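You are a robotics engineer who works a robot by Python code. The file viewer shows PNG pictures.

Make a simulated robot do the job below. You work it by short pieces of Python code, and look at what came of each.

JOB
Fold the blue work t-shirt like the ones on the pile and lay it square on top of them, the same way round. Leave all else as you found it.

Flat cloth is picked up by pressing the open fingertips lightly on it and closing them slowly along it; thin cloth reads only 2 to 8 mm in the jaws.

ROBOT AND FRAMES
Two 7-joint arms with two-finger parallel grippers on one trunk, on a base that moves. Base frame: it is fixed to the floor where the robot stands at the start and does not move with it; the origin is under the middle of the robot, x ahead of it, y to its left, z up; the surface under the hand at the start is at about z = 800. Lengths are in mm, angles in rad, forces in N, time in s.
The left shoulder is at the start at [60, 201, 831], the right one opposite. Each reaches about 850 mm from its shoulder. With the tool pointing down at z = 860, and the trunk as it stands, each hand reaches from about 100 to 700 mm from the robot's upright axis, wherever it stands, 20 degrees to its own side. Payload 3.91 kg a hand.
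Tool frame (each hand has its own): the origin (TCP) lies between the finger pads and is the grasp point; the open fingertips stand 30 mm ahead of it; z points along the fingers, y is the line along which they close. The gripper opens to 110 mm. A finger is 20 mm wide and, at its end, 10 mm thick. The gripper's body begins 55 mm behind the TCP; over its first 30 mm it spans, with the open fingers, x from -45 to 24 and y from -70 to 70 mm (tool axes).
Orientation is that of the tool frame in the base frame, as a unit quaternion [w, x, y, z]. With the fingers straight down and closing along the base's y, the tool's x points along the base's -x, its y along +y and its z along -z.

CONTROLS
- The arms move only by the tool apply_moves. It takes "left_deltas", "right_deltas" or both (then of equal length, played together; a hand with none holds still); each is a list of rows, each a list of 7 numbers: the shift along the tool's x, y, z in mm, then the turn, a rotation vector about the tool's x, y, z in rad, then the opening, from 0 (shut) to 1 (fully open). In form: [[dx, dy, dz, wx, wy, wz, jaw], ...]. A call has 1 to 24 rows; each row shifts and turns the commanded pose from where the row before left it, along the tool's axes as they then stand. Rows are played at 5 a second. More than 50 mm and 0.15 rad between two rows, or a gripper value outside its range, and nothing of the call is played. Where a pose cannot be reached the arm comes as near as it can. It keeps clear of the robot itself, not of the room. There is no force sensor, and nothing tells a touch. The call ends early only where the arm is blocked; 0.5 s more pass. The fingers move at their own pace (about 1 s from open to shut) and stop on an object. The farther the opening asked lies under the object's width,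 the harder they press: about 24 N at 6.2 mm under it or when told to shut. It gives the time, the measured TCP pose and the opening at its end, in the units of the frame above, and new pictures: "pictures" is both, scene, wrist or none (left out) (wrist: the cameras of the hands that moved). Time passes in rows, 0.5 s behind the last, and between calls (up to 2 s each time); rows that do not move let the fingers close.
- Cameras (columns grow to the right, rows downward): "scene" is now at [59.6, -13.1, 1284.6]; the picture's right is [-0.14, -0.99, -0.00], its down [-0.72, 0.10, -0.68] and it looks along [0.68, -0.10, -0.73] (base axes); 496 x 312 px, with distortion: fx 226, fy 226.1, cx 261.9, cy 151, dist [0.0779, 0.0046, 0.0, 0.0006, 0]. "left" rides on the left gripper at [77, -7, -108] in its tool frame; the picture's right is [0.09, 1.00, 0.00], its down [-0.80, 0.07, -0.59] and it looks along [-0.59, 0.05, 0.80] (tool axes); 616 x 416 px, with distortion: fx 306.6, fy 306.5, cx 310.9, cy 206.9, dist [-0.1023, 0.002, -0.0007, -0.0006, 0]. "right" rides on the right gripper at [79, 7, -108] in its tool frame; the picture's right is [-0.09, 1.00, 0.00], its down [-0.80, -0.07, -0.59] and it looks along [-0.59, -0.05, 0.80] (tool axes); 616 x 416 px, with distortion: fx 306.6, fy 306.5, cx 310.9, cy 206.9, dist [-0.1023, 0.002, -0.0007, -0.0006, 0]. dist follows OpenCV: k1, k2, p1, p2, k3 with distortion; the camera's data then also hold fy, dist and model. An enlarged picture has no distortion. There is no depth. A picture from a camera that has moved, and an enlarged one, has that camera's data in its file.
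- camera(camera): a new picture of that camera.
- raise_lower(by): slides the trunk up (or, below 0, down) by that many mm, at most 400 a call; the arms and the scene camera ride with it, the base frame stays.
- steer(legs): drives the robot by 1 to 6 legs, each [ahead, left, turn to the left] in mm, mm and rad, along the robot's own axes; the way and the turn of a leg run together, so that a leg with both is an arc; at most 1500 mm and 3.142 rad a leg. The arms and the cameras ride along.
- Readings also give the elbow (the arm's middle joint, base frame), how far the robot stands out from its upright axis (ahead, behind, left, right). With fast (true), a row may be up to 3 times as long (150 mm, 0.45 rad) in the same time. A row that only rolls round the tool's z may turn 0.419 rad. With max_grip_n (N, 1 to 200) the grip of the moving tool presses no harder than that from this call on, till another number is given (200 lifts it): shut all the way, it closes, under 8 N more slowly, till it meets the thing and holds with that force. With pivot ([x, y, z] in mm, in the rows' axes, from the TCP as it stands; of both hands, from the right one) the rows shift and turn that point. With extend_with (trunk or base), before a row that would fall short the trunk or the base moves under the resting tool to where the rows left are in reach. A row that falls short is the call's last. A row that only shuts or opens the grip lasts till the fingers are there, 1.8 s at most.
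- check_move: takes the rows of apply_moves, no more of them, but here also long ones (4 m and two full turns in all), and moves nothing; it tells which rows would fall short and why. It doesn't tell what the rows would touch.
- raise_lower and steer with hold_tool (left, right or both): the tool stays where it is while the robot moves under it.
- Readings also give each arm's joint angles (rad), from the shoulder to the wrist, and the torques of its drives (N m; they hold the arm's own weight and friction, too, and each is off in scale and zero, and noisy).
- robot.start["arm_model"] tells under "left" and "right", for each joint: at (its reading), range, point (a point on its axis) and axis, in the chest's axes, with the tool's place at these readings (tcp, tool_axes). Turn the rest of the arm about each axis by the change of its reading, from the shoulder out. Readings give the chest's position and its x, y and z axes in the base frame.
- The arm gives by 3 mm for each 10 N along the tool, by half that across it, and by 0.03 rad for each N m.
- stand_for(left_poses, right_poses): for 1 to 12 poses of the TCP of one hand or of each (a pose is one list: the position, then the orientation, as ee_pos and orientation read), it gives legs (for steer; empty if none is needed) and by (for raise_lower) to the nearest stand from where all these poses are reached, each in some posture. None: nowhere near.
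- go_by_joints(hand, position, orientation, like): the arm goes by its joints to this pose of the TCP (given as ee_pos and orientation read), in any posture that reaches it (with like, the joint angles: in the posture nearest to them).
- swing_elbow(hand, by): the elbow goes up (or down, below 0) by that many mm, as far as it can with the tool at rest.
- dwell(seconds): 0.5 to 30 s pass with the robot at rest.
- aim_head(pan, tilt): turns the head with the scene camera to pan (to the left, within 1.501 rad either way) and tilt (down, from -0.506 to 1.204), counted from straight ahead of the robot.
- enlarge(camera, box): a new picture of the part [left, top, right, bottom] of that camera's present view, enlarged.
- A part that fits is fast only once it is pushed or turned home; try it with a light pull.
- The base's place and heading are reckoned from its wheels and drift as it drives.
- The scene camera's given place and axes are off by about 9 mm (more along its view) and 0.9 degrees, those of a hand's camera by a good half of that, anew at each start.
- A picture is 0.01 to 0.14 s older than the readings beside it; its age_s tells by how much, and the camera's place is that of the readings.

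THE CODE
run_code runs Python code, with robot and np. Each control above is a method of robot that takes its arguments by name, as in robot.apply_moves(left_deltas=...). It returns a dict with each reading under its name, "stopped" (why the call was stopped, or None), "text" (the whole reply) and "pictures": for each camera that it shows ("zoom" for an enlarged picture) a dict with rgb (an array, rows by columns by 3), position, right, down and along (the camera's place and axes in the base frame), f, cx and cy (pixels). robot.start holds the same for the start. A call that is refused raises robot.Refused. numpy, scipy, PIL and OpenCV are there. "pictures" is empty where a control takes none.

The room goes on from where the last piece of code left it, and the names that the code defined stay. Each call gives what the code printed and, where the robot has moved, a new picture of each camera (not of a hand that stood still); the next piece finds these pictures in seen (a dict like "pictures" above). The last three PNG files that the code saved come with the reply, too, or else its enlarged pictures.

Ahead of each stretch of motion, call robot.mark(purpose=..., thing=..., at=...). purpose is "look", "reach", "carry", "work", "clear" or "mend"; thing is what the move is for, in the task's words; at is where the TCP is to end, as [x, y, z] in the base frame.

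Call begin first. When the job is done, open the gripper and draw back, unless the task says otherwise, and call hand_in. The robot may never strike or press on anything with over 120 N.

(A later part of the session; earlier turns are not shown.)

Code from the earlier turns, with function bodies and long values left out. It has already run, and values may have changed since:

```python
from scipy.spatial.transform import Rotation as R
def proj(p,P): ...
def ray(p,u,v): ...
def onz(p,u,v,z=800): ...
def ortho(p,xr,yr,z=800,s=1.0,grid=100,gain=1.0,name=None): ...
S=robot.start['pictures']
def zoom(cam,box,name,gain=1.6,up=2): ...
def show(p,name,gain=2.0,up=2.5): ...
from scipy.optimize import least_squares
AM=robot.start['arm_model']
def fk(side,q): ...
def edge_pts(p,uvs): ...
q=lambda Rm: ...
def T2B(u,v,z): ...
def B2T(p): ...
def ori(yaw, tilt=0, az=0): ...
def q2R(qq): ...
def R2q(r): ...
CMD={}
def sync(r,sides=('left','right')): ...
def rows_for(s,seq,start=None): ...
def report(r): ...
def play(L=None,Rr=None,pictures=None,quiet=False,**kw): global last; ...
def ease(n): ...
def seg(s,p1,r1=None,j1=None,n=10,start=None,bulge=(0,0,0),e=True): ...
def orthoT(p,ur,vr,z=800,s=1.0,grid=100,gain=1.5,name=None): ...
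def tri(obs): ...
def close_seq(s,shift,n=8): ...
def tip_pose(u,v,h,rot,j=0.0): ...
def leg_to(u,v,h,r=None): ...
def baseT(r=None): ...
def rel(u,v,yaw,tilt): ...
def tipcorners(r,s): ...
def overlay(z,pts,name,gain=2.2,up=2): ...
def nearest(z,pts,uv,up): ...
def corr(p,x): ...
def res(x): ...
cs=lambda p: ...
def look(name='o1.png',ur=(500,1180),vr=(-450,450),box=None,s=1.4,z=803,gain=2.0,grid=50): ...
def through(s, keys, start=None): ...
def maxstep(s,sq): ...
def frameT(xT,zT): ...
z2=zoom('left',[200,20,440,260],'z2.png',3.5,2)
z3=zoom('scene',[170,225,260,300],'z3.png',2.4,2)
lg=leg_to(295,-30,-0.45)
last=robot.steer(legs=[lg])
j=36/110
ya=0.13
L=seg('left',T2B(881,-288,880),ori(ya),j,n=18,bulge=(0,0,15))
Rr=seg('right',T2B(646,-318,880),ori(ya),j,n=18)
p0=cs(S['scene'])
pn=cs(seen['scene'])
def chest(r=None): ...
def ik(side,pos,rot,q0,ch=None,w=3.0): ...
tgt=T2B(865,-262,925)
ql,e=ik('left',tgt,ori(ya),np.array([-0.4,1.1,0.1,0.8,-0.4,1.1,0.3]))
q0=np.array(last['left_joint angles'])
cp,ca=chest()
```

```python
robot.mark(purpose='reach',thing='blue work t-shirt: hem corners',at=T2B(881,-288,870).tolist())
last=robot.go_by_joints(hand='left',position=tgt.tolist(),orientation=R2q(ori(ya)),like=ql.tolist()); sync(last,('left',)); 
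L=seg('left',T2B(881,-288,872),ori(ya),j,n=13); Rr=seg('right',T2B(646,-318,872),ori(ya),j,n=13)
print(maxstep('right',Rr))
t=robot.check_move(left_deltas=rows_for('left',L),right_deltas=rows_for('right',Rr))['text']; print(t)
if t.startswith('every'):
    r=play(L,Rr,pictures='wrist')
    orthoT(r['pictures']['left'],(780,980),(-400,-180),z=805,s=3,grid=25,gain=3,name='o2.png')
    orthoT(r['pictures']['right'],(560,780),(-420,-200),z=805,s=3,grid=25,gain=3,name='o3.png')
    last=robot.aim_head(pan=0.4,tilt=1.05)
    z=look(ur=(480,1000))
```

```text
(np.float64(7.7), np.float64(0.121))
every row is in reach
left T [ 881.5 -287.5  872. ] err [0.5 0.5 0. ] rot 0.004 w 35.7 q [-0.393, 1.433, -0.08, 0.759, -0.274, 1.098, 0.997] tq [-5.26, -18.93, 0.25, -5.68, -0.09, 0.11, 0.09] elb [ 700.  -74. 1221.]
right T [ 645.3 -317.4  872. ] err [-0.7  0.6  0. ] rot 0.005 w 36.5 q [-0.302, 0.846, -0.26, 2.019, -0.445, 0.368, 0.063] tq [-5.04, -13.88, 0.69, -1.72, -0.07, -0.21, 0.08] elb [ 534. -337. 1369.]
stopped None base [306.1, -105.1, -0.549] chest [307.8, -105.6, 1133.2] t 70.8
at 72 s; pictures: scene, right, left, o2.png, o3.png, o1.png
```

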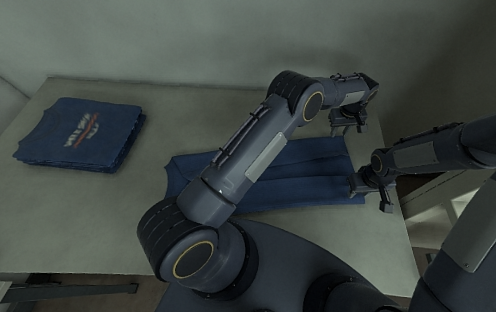

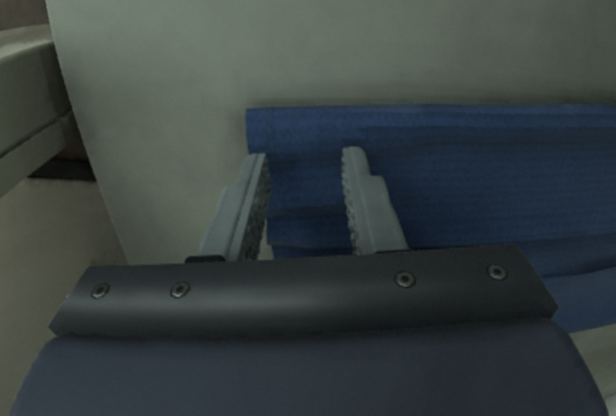

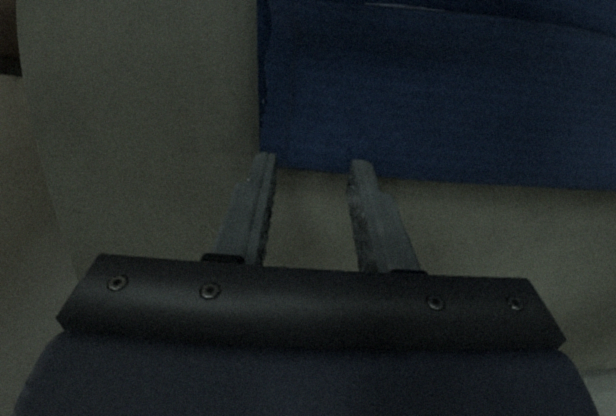

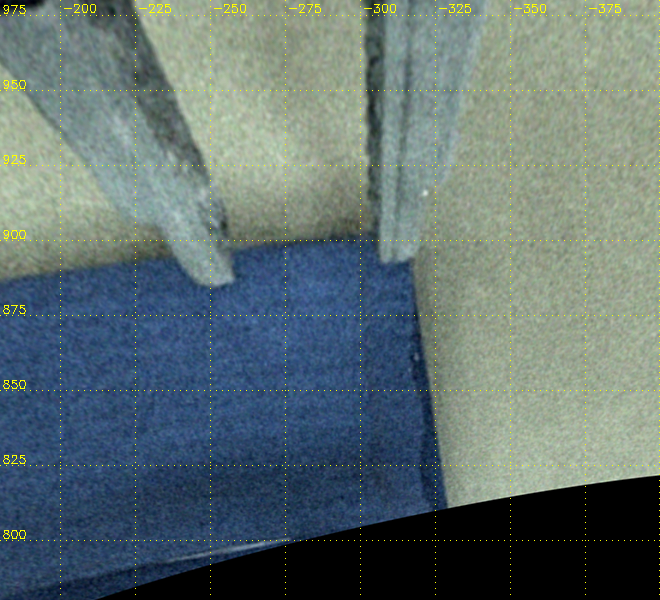

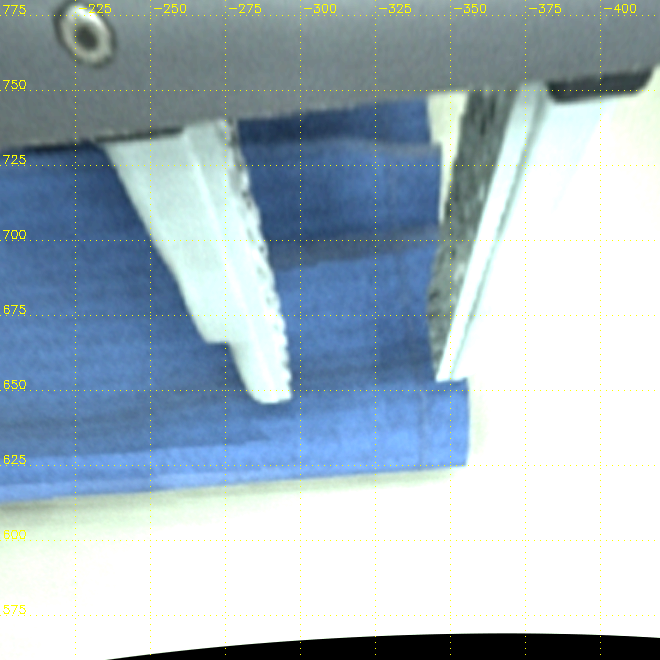

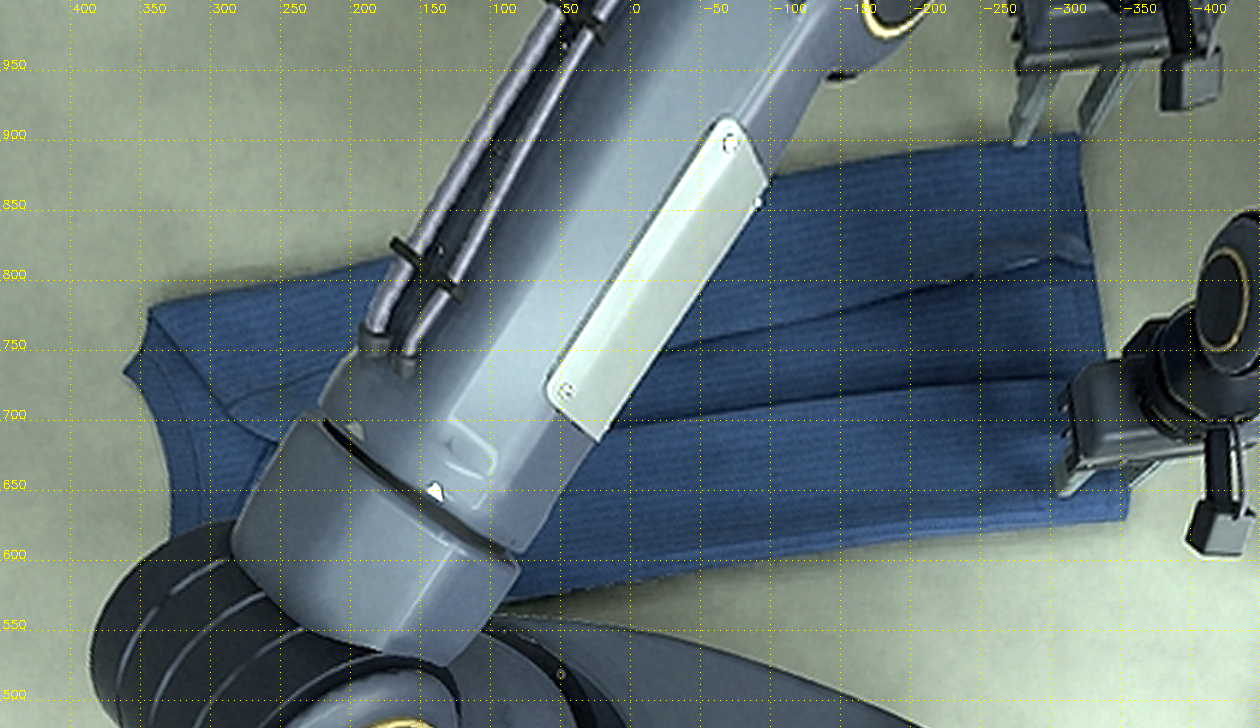

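```python
ax=np.array([-np.sin(ya),np.cos(ya)])
L=through('left',[(3,(T2B(877,-290,842),ori(ya),j)),(6,(T2B(877,-290,829.5),ori(ya),j))])
Rr=through('right',[(3,(T2B(643,-326,842),ori(ya),j)),(6,(T2B(643,-326,829.5),ori(ya),j))])
r=play(L,Rr)
r=play(close_seq('left',T2B(*(ax*13),0)),close_seq('right',T2B(*(ax*13),0)))
z2=zoom('left',[220,60,420,200],'z2.png',4,1.4); z3=zoom('right',[220,60,420,200],'z3.png',2.5,1.4)
```

```text
left T [ 877.4 -289.8  835.1] err [0.4 0.2 5.6] rot 0.004 w 35.7 q [-0.38, 1.513, -0.087, 0.723, -0.274, 1.049, 1.0] tq [-3.95, -12.41, -0.2, -3.51, -0.13, -0.32, 0.03] elb [ 702.  -82. 1195.]
right T [ 643.  -324.9  834. ] err [-0.   1.1  4.5] rot 0.005 w 36.5 q [-0.264, 0.962, -0.286, 1.99, -0.463, 0.267, 0.061] tq [-3.2, -9.56, 0.09, -1.48, -0.09, -0.25, 0.03] elb [ 559. -338. 1340.]
stopped None base [306.1, -105.0, -0.549] chest [306.5, -104.2, 1133.6] t 73.6
left T [ 876.4 -279.1  835.1] err [ 1.1 -2.   5.6] rot 0.008 w 4.2 q [-0.372, 1.471, -0.093, 0.803, -0.276, 1.002, 1.004] tq [-3.24, -12.1, -0.7, -2.32, -0.45, 0.83, 0.02] elb [ 704.  -74. 1207.]
right T [ 642.4 -313.9  834.1] err [ 1.1 -0.8  4.6] rot 0.009 w 5.3 q [-0.305, 0.97, -0.297, 2.005, -0.452, 0.248, 0.091] tq [-3.49, -9.11, 1.63, 0.38, 0.11, 0.04, 0.0] elb [ 562. -327. 1342.]
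stopped None base [306.1, -105.1, -0.549] chest [306.7, -105.1, 1133.3] t 75.7
at 76 s; pictures: scene, right, left, z2.png, z3.png
```

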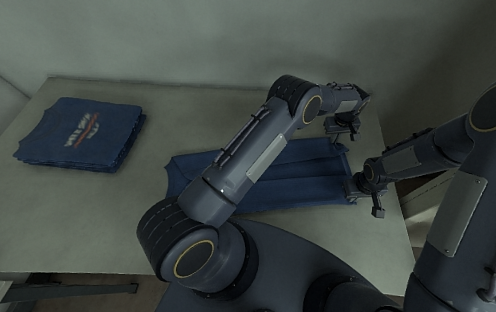

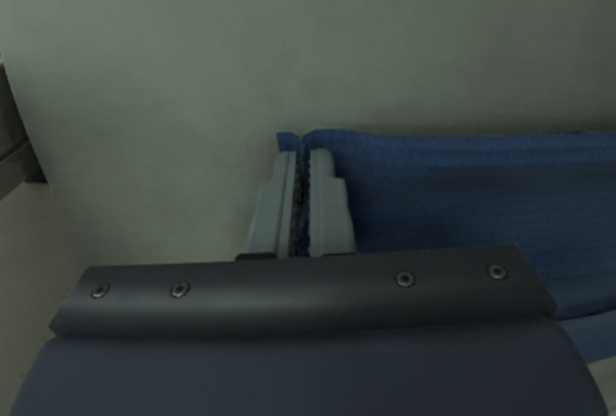

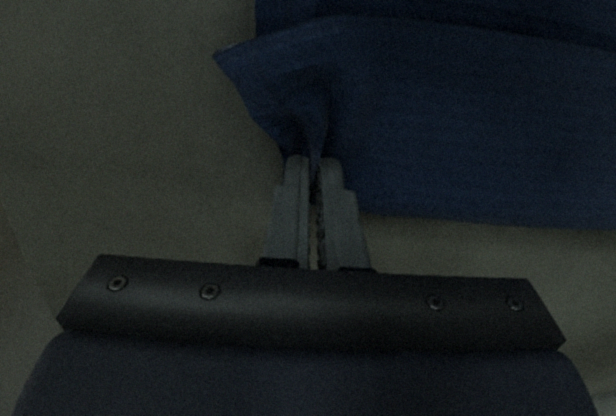

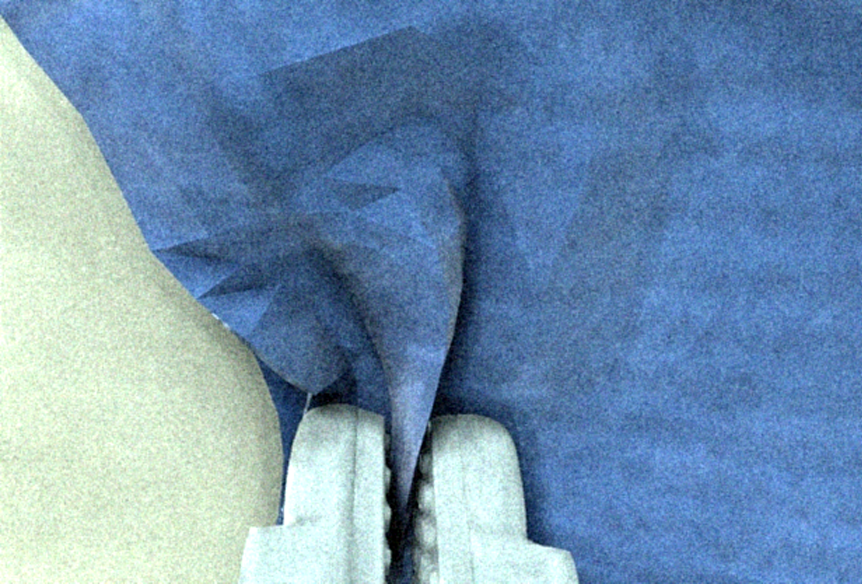

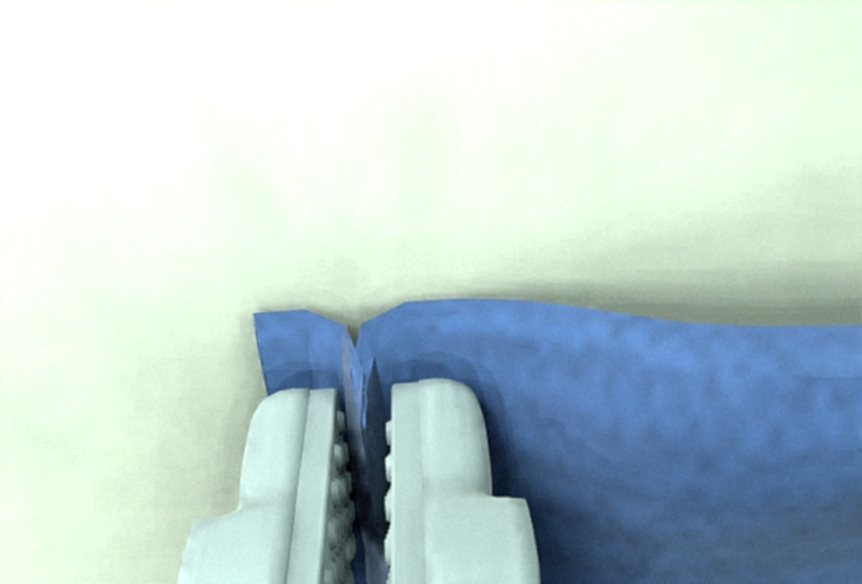

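```python
P0={'left':np.array([875.5,-277.]),'right':np.array([641.5,-313.])}
P1={'left':np.array([772.,295.]),'right':np.array([544.,246.])}
def arc(s,th,du=0,hs=0.92,yaw=ya,tilt=0):
    m=(P0[s]+P1[s])/2; d=(P1[s]-P0[s])/2; q_=m-d*np.cos(th)
    return tip_pose(q_[0]+du,q_[1],3+hs*np.linalg.norm(d)*np.sin(th),ori(yaw,tilt,np.pi/2+yaw))
robot.mark(purpose='work',thing='blue work t-shirt: fold hem up to the collar',at=arc('left',np.radians(55))[0].tolist())
L=[arc('left',np.radians(a),a*0.4,0.85) for a in (2,6,11,16,20)]; Rr=[arc('right',np.radians(a),a*0.4,0.85) for a in (2,6,11,16,20)]
r=play(L,Rr)
z=zoom('scene',[270,100,410,225],'z1.png',2.4,2)
```

```text
left T [ 880.5 -259.   919.6] err [0.1 0.8 0.1] rot 0.005 w 3.8 q [-0.398, 1.271, -0.094, 0.923, -0.265, 1.093, 0.984] tq [-5.26, -17.79, 0.49, -6.12, -0.24, 0.12, -0.04] elb [ 697.  -50. 1270.]
right T [ 646.4 -295.3  917.6] err [-0.2  0.9  0.1] rot 0.004 w 4.9 q [-0.387, 0.73, -0.239, 2.046, -0.405, 0.487, 0.091] tq [-3.75, -12.15, 1.3, -2.82, 0.04, 0.01, -0.01] elb [ 502. -326. 1399.]
stopped None base [306.1, -105.1, -0.549] chest [307.7, -105.3, 1133.2] t 77.2
at 77 s; pictures: scene, right, left, z1.png
```

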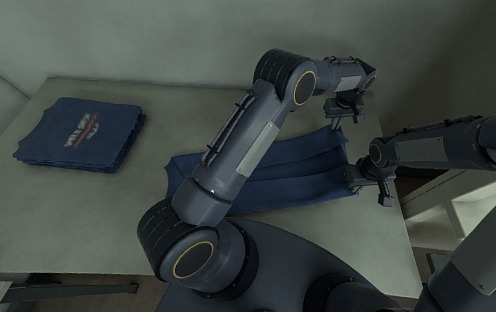

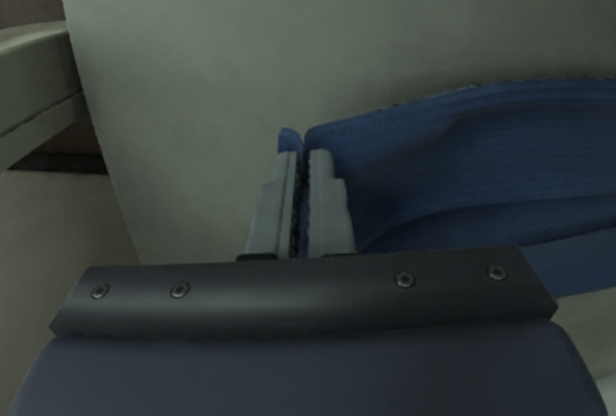

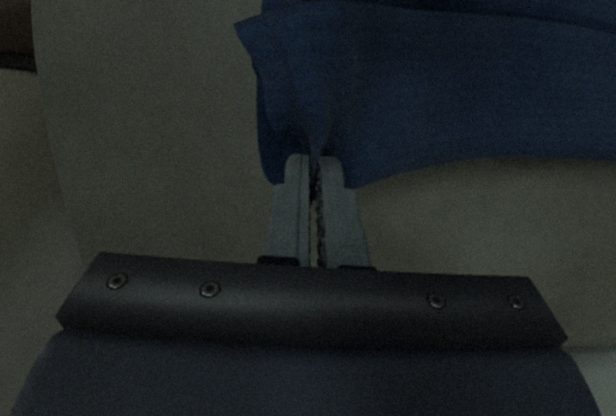

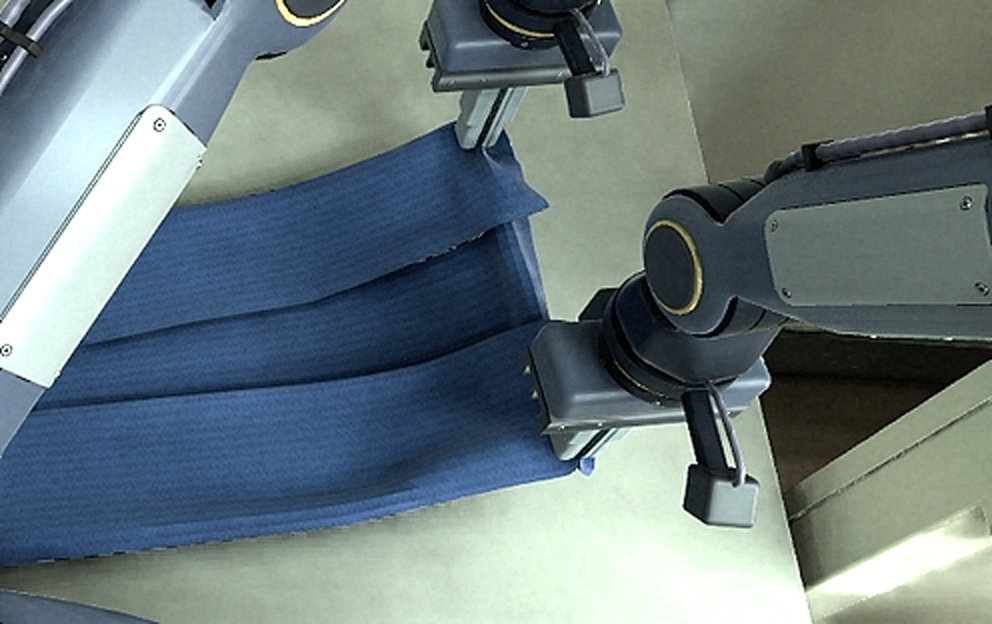

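```python
P1={'left':np.array([770.,303.]),'right':np.array([542.,254.])}
A_=(26,32,38,44,50,54,56)
L=[arc('left',np.radians(a),a*0.45,0.86) for a in A_]; Rr=[arc('right',np.radians(a),a*0.45,0.86) for a in A_]
t=robot.check_move(left_deltas=rows_for('left',L),right_deltas=rows_for('right',Rr))['text']; print(t,maxstep('left',L))
def leg_for_hands(goal,dth,r=None):
    # base leg that takes the middle of both hands to goal (table frame) with a turn dth
    r=r or last; (bu,bv),h=baseT(r); m=(B2T(r['left_ee_pos'])+B2T(r['right_ee_pos']))[:2]/2-np.array([bu,bv])
    c,s=np.cos(dth),np.sin(dth); b=np.array(goal)-np.array([c*m[0]-s*m[1],s*m[0]+c*m[1]])
    print('base goal',b.round(),h+dth); return leg_to(b[0],b[1],h+dth,r)
if t.startswith('every'):
    r=play(L,Rr)
    g=(B2T(arc('left',np.radians(124),-25,0.86)[0])+B2T(arc('right',np.radians(124),-25,0.86)[0]))[:2]/2
    lg=leg_for_hands(g,0.03); print(g,lg)
    z=zoom('scene',[200,70,410,225],'z1.png',2.4,2)
```

```text
every row is in reach (np.float64(29.3), np.float64(0.0))
left T [ 877.  -149.3 1045.6] err [-0.4 -0.2  0.4] rot 0.005 w 3.8 q [-0.356, 0.838, -0.115, 1.257, -0.272, 1.164, 0.878] tq [-4.68, -14.11, 0.67, -6.03, -0.17, 0.11, 0.06] elb [ 665.   46. 1376.]
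right T [ 644.6 -187.  1040.3] err [-0.2  1.   0.1] rot 0.004 w 4.6 q [-0.709, 0.517, -0.133, 1.976, -0.297, 0.873, 0.321] tq [-3.37, -9.81, 1.28, -4.4, -0.01, -0.09, 0.06] elb [ 428. -290. 1447.]
stopped None base [306.1, -105.1, -0.549] chest [307.6, -104.8, 1133.2] t 82.1
base goal [210. 267.] -0.31200000000000006
[653.5913637  152.09856507] [-203.59902271279185, 255.21399965415648, 0.030000000000000027]
at 82 s; pictures: scene, right, left, z1.png
```

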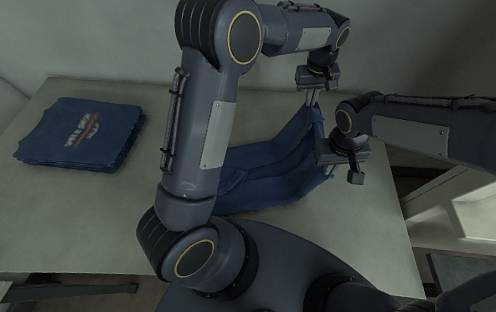

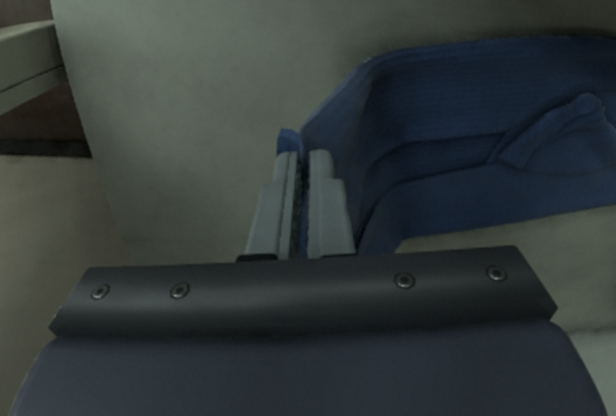

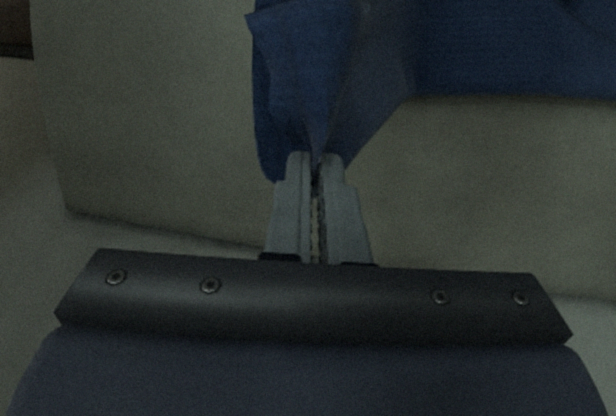

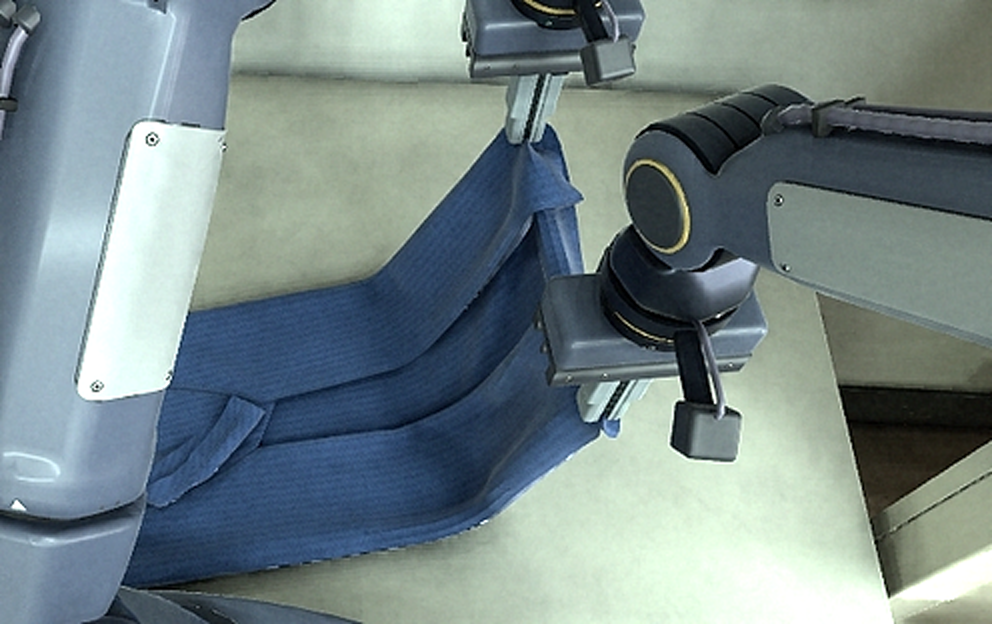

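```python
robot.mark(purpose='work',thing='blue work t-shirt: fold hem up to the collar',at=arc('left',np.radians(124),-25,0.86)[0].tolist())
last=robot.steer(legs=[lg]); sync(last); report(last); print(baseT())
z=look(ur=(450,1000),vr=(-200,450),s=1.8)
z1=zoom('scene',[190,70,410,225],'z1.png',2.4,2)
```

```text
left T [ 777.2  169.2 1045.5] err [0. 0. 0.] rot 0.0 w 3.8 q [-0.354, 0.836, -0.115, 1.258, -0.272, 1.162, 0.878] tq [-4.59, -14.24, 0.93, -5.91, -0.1, 0.09, 0.03] elb [ 559.  358. 1376.]
right T [ 545.7  124.4 1040.4] err [0. 0. 0.] rot 0.0 w 4.6 q [-0.709, 0.517, -0.133, 1.976, -0.297, 0.871, 0.323] tq [-3.32, -10.0, 1.34, -4.37, -0.03, -0.07, 0.05] elb [ 332.   15. 1447.]
stopped None base [267.3, 213.0, -0.528] chest [268.8, 211.9, 1133.2] t 84.6
(array([217.8, 263.4]), -0.321)
at 85 s; pictures: scene, right, left, o1.png, z1.png
```

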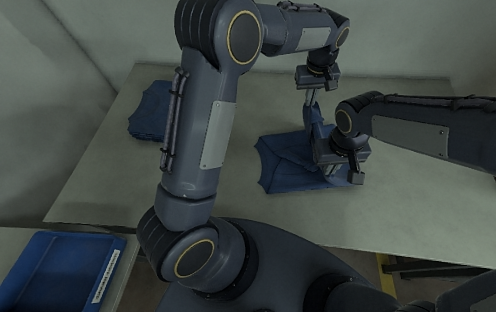

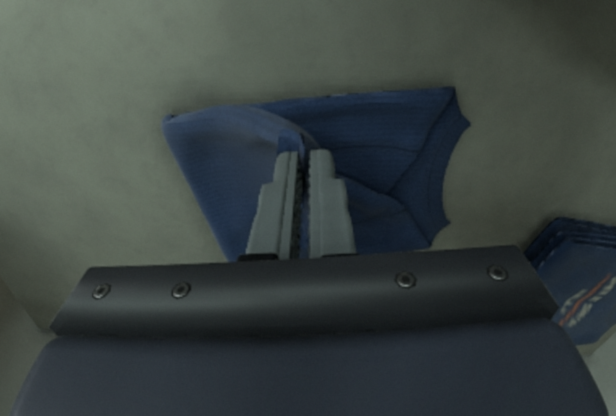

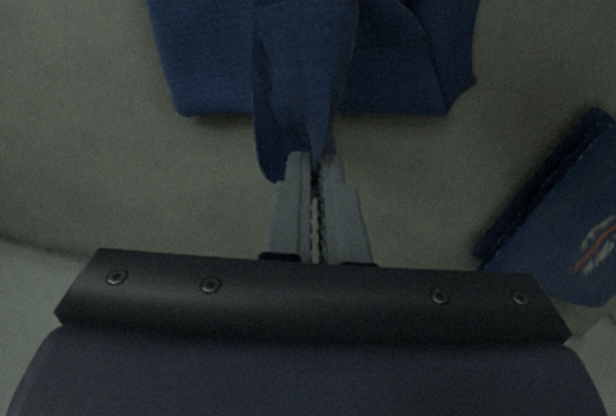

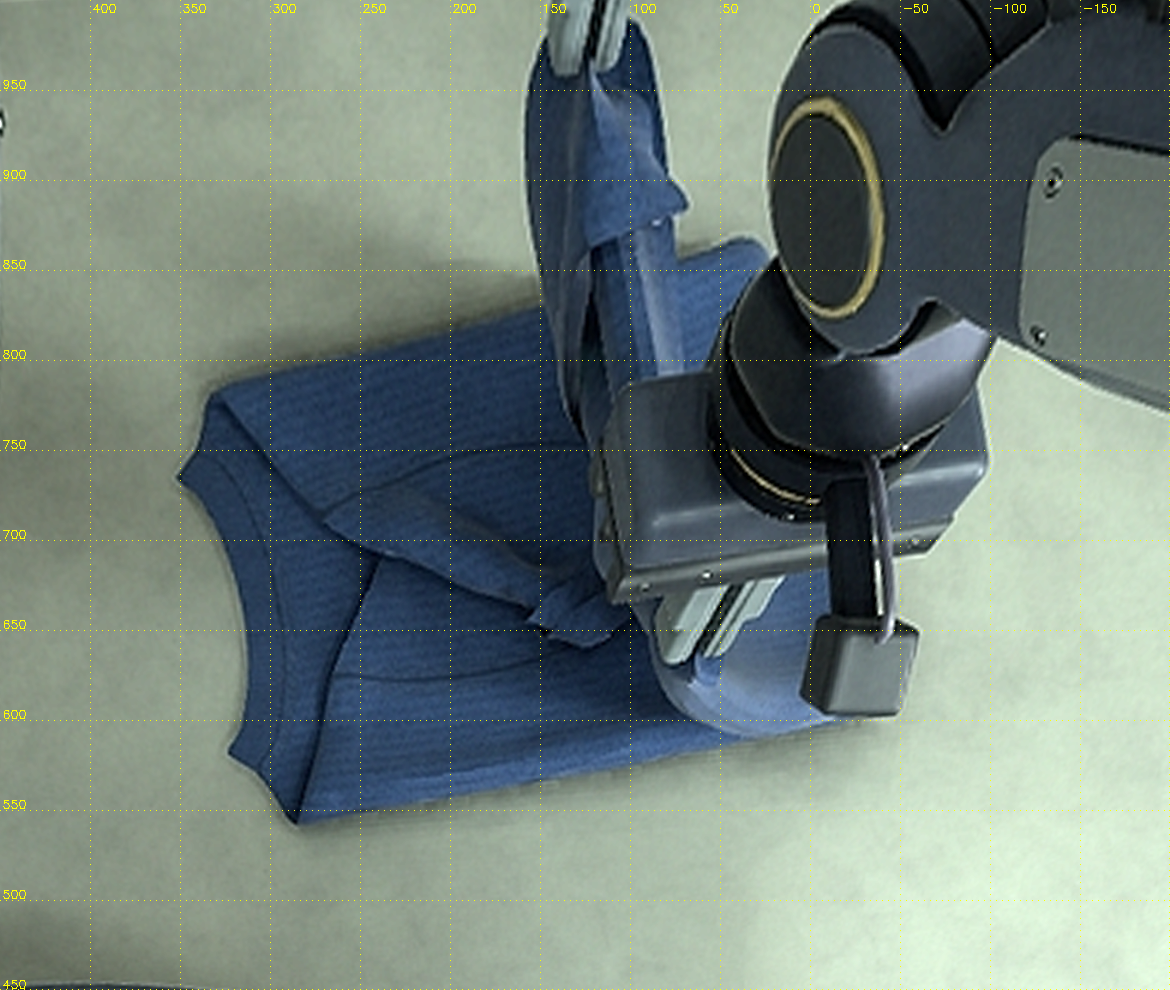

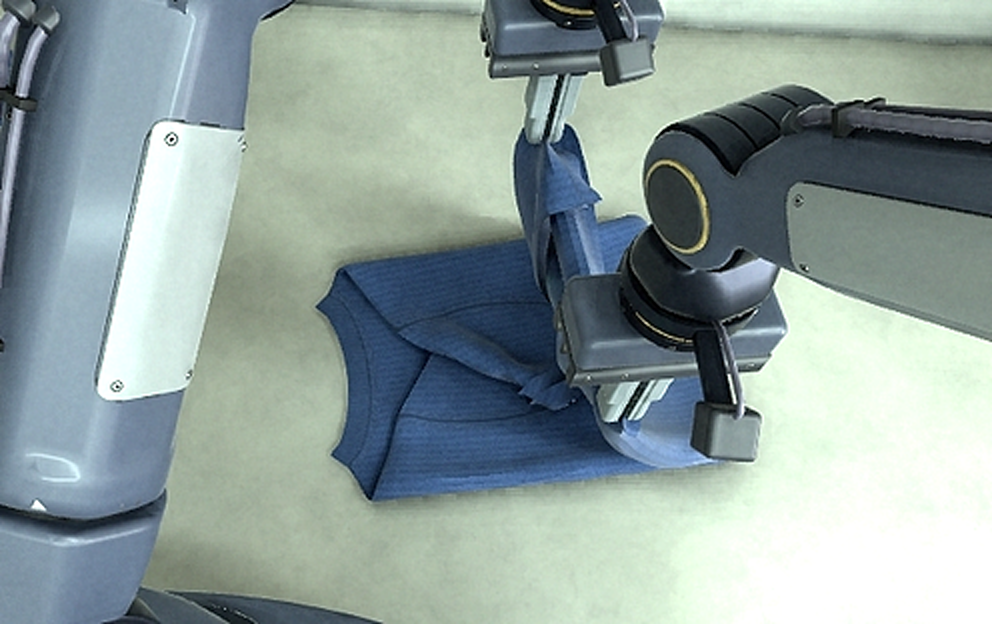

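```python
yb=0.21; bb=np.array([-np.sin(yb),np.cos(yb)])
P2={'left':np.array([785.,298.]),'right':np.array([553.,250.])}
SQ={}
for s in ('left','right'):
    c=B2T(CMD[s][0]); h0=c[2]-832; sq=[]
    for t in ease(13):
        th=np.radians(124+56*t); f=(np.cos(np.radians(124))-np.cos(th))/(1+np.cos(np.radians(124))); g=np.sin(th)/np.sin(np.radians(124))
        q_=c[:2]+(P2[s]-c[:2])*f; yy=0.15+(yb-0.15)*t
        sq.append(tip_pose(q_[0],q_[1],20+(h0-20)*g*(1-0.08*np.sin(np.pi*t)),ori(yy,-0.45*t,np.pi/2+yy)))
    SQ[s]=sq
t=robot.check_move(left_deltas=rows_for('left',SQ['left']),right_deltas=rows_for('right',SQ['right']))['text']; print(t,maxstep('left',SQ['left']))
robot.mark(purpose='work',thing='blue work t-shirt: fold hem up to the collar',at=SQ['left'][-1][0].tolist())
if t.startswith('every'):
    r=play(SQ['left'],SQ['right'],pictures='wrist')
    orthoT(r['pictures']['left'],(620,900),(0,420),z=808,s=2.5,grid=25,gain=3.5,name='o2.png')
    orthoT(r['pictures']['right'],(480,760),(-60,380),z=808,s=2.5,grid=25,gain=3,name='o3.png')
    z=look(ur=(450,950),vr=(-150,450),s=1.8)
```

```text
every row is in reach (np.float64(24.3), np.float64(0.044))
left T [782.4 310.9 848.5] err [ 0.1  0.2 -0.5] rot 0.004 w 3.8 q [0.428, 0.927, 0.183, 1.669, -0.087, 0.358, 0.239] tq [-4.34, -14.66, 2.29, -2.49, 0.09, -0.08, 0.1] elb [ 626.  524. 1286.]
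right T [550.2 262.9 848.8] err [-0.1  0.1 -0.2] rot 0.004 w 4.2 q [-1.194, 1.346, -0.243, 1.632, -0.436, 0.775, 0.902] tq [-1.98, -16.41, -1.25, -2.27, -0.29, 0.21, 0.0] elb [ 409.  264. 1309.]
stopped None base [267.3, 212.9, -0.528] chest [269.4, 213.1, 1133.2] t 88.2
at 88 s; pictures: scene, right, left, o2.png, o3.png, o1.png
```

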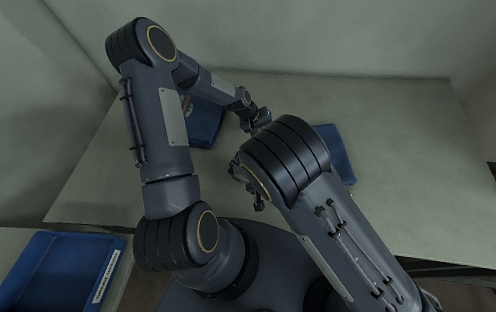

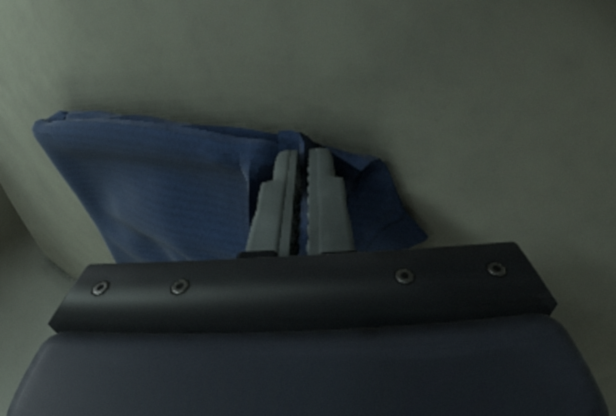

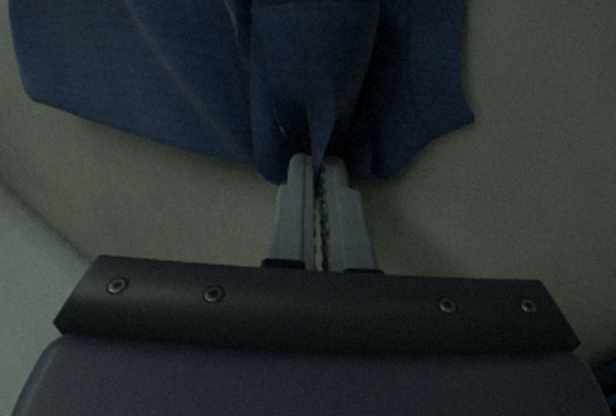

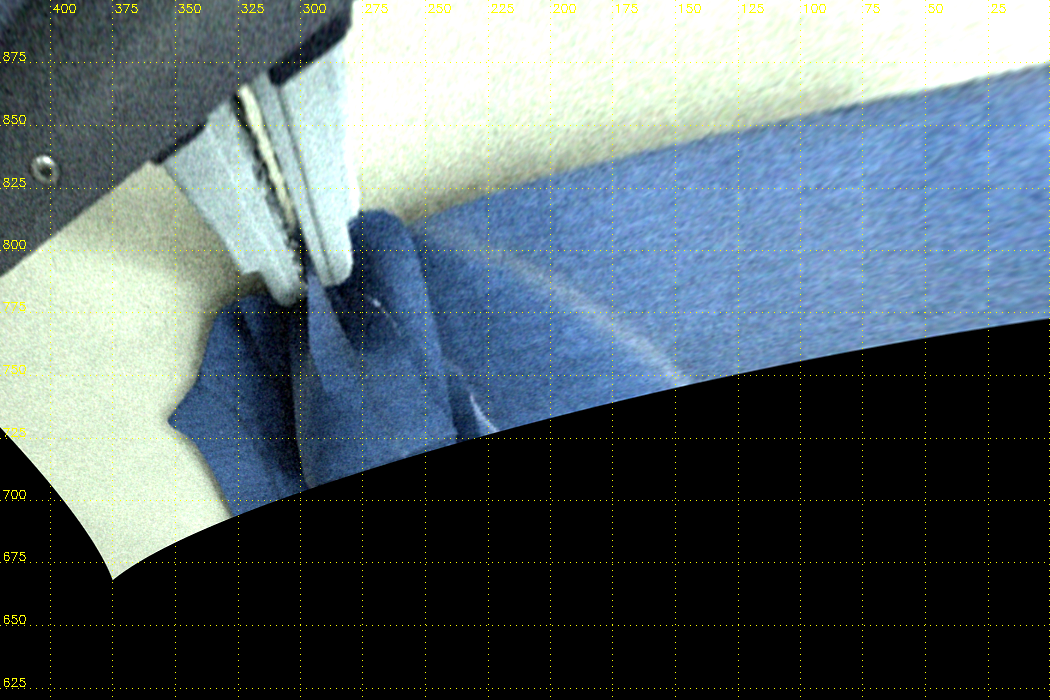

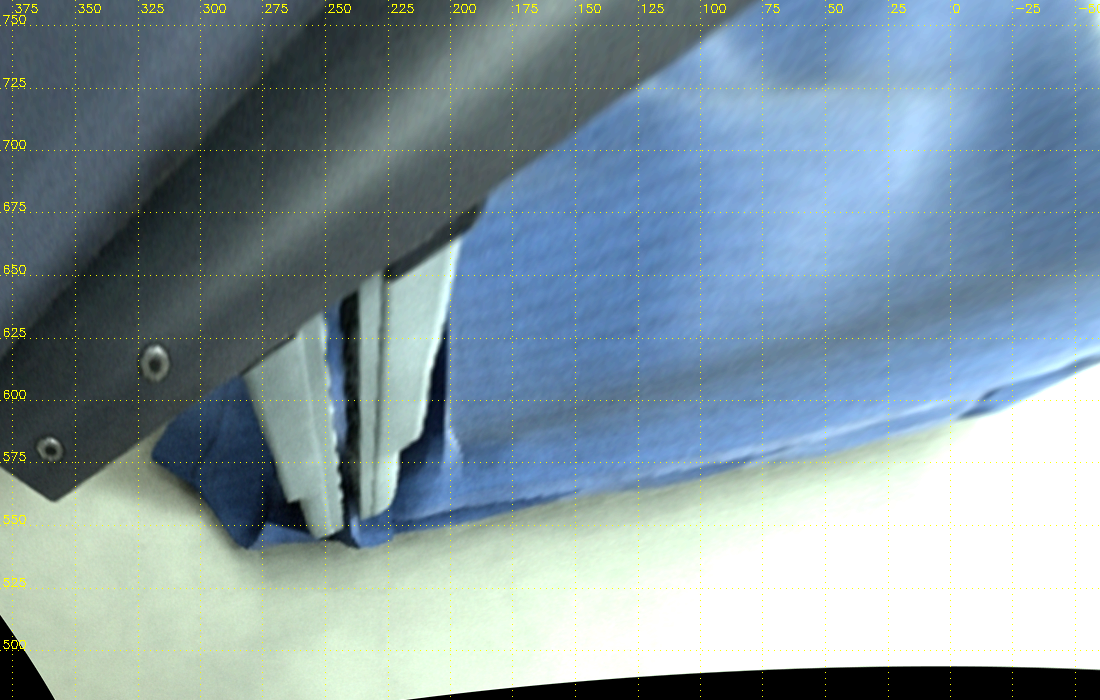

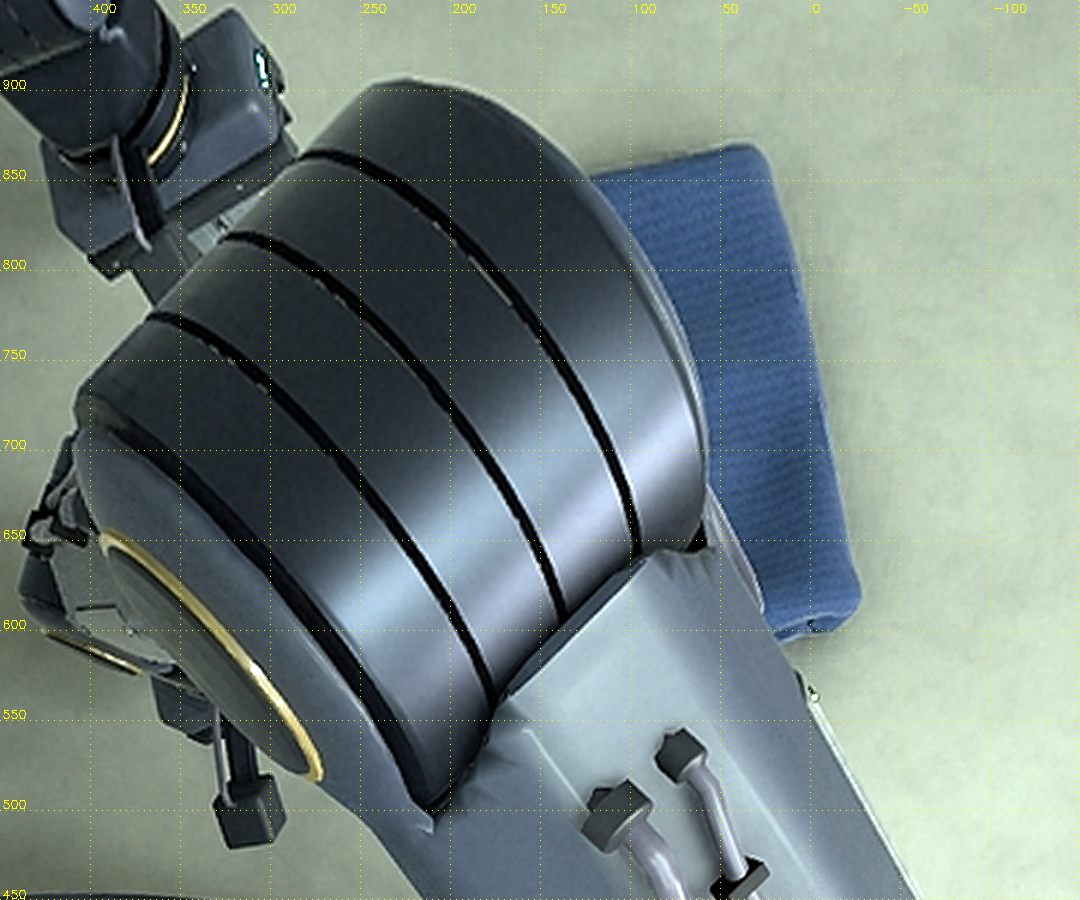

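```python
z2=zoom('left',[170,0,450,210],'z2.png',4,1.6); z3=zoom('right',[190,90,440,265],'z3.png',3,1.6)
```

```text
at 88 s; pictures: z2.png, z3.png
```

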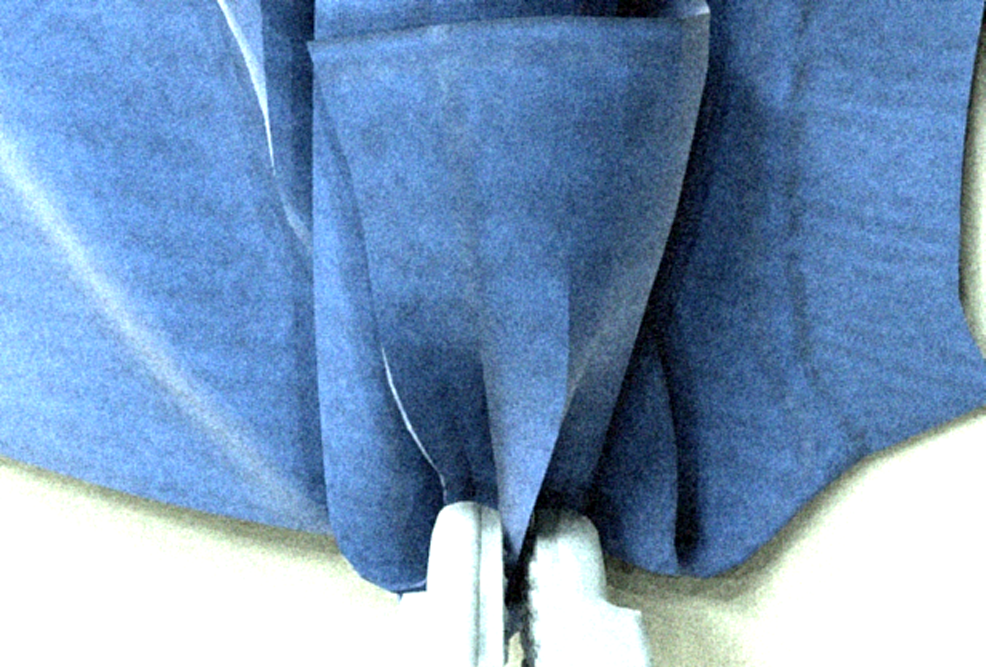

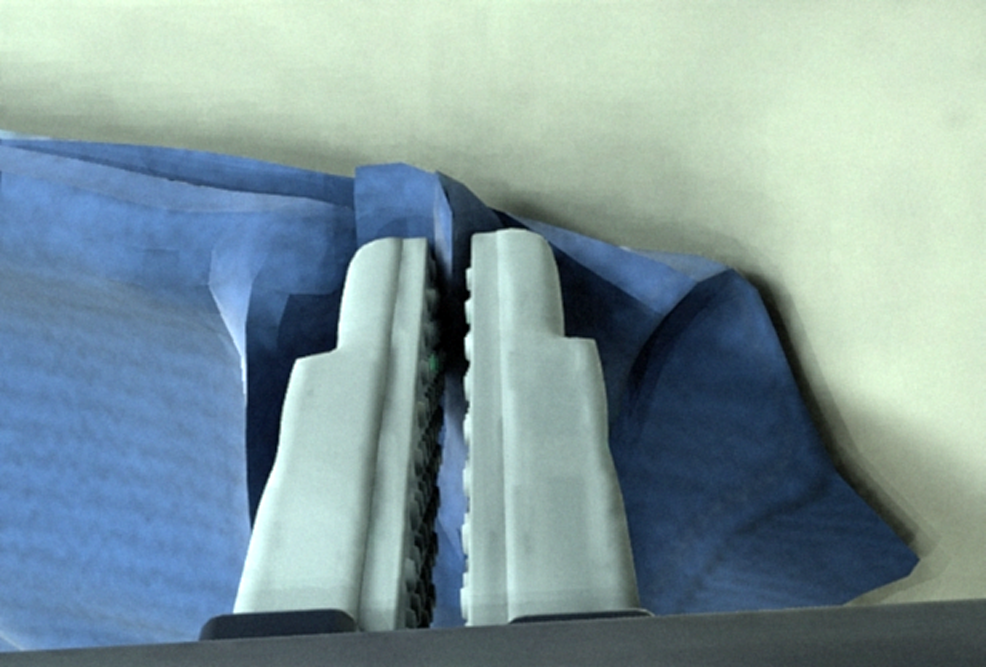

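```python
aa=np.array([np.cos(yb),np.sin(yb)])
def at_(s,db,da,h,tilt,jj):
    q_=P2[s]+bb*db+aa*da*(1 if s=='right' else -1); return tip_pose(q_[0],q_[1],h,ori(yb,tilt,np.pi/2+yb),jj/110)
SQ={s:[at_(s,*k) for k in ((1,0,22,-0.45,10),(4,0,25,-0.45,20),(9,0,32,-0.43,30),(14,2,46,-0.36,30),(8,6,62,-0.26,28),(-15,12,68,-0.15,22),(-42,18,66,-0.06,16),(-62,22,60,0,10))] for s in ('left','right')}
t=robot.check_move(left_deltas=rows_for('left',SQ['left']),right_deltas=rows_for('right',SQ['right']))['text']; print(t,maxstep('left',SQ['left']))
robot.mark(purpose='work',thing='blue work t-shirt: smooth the hem flat',at=SQ['left'][-1][0].tolist())
if t.startswith('every'):
    r=play(SQ['left'],SQ['right'],pictures='wrist')
    orthoT(r['pictures']['left'],(560,860),(40,420),z=815,s=2.5,grid=25,gain=3.5,name='o2.png')
    orthoT(r['pictures']['right'],(480,760),(0,380),z=815,s=2.5,grid=25,gain=3,name='o3.png')
    z=look(ur=(450,950),vr=(-150,450),s=1.8,z=812)
```

```text
every row is in reach (np.float64(30.3), np.float64(0.11))
left T [776.  232.4 892. ] err [-0.4 -0.3  0. ] rot 0.005 w 10.6 q [-0.244, 0.995, -0.248, 1.473, -0.215, 0.735, 0.801] tq [-4.54, -15.12, 0.03, -4.31, -0.27, 0.02, 0.06] elb [ 598.  347. 1330.]
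right T [587.7 193.  891.3] err [ 0.2 -0.9 -0.7] rot 0.006 w 10.3 q [-0.695, 1.021, -0.087, 1.813, -0.403, 0.557, 0.476] tq [-3.85, -15.64, 1.47, -2.51, 0.06, -0.15, 0.04] elb [ 457.   91. 1362.]
stopped None base [267.3, 212.9, -0.528] chest [269.6, 211.6, 1133.2] t 90.3
at 90 s; pictures: scene, right, left, o2.png, o3.png, o1.png
```

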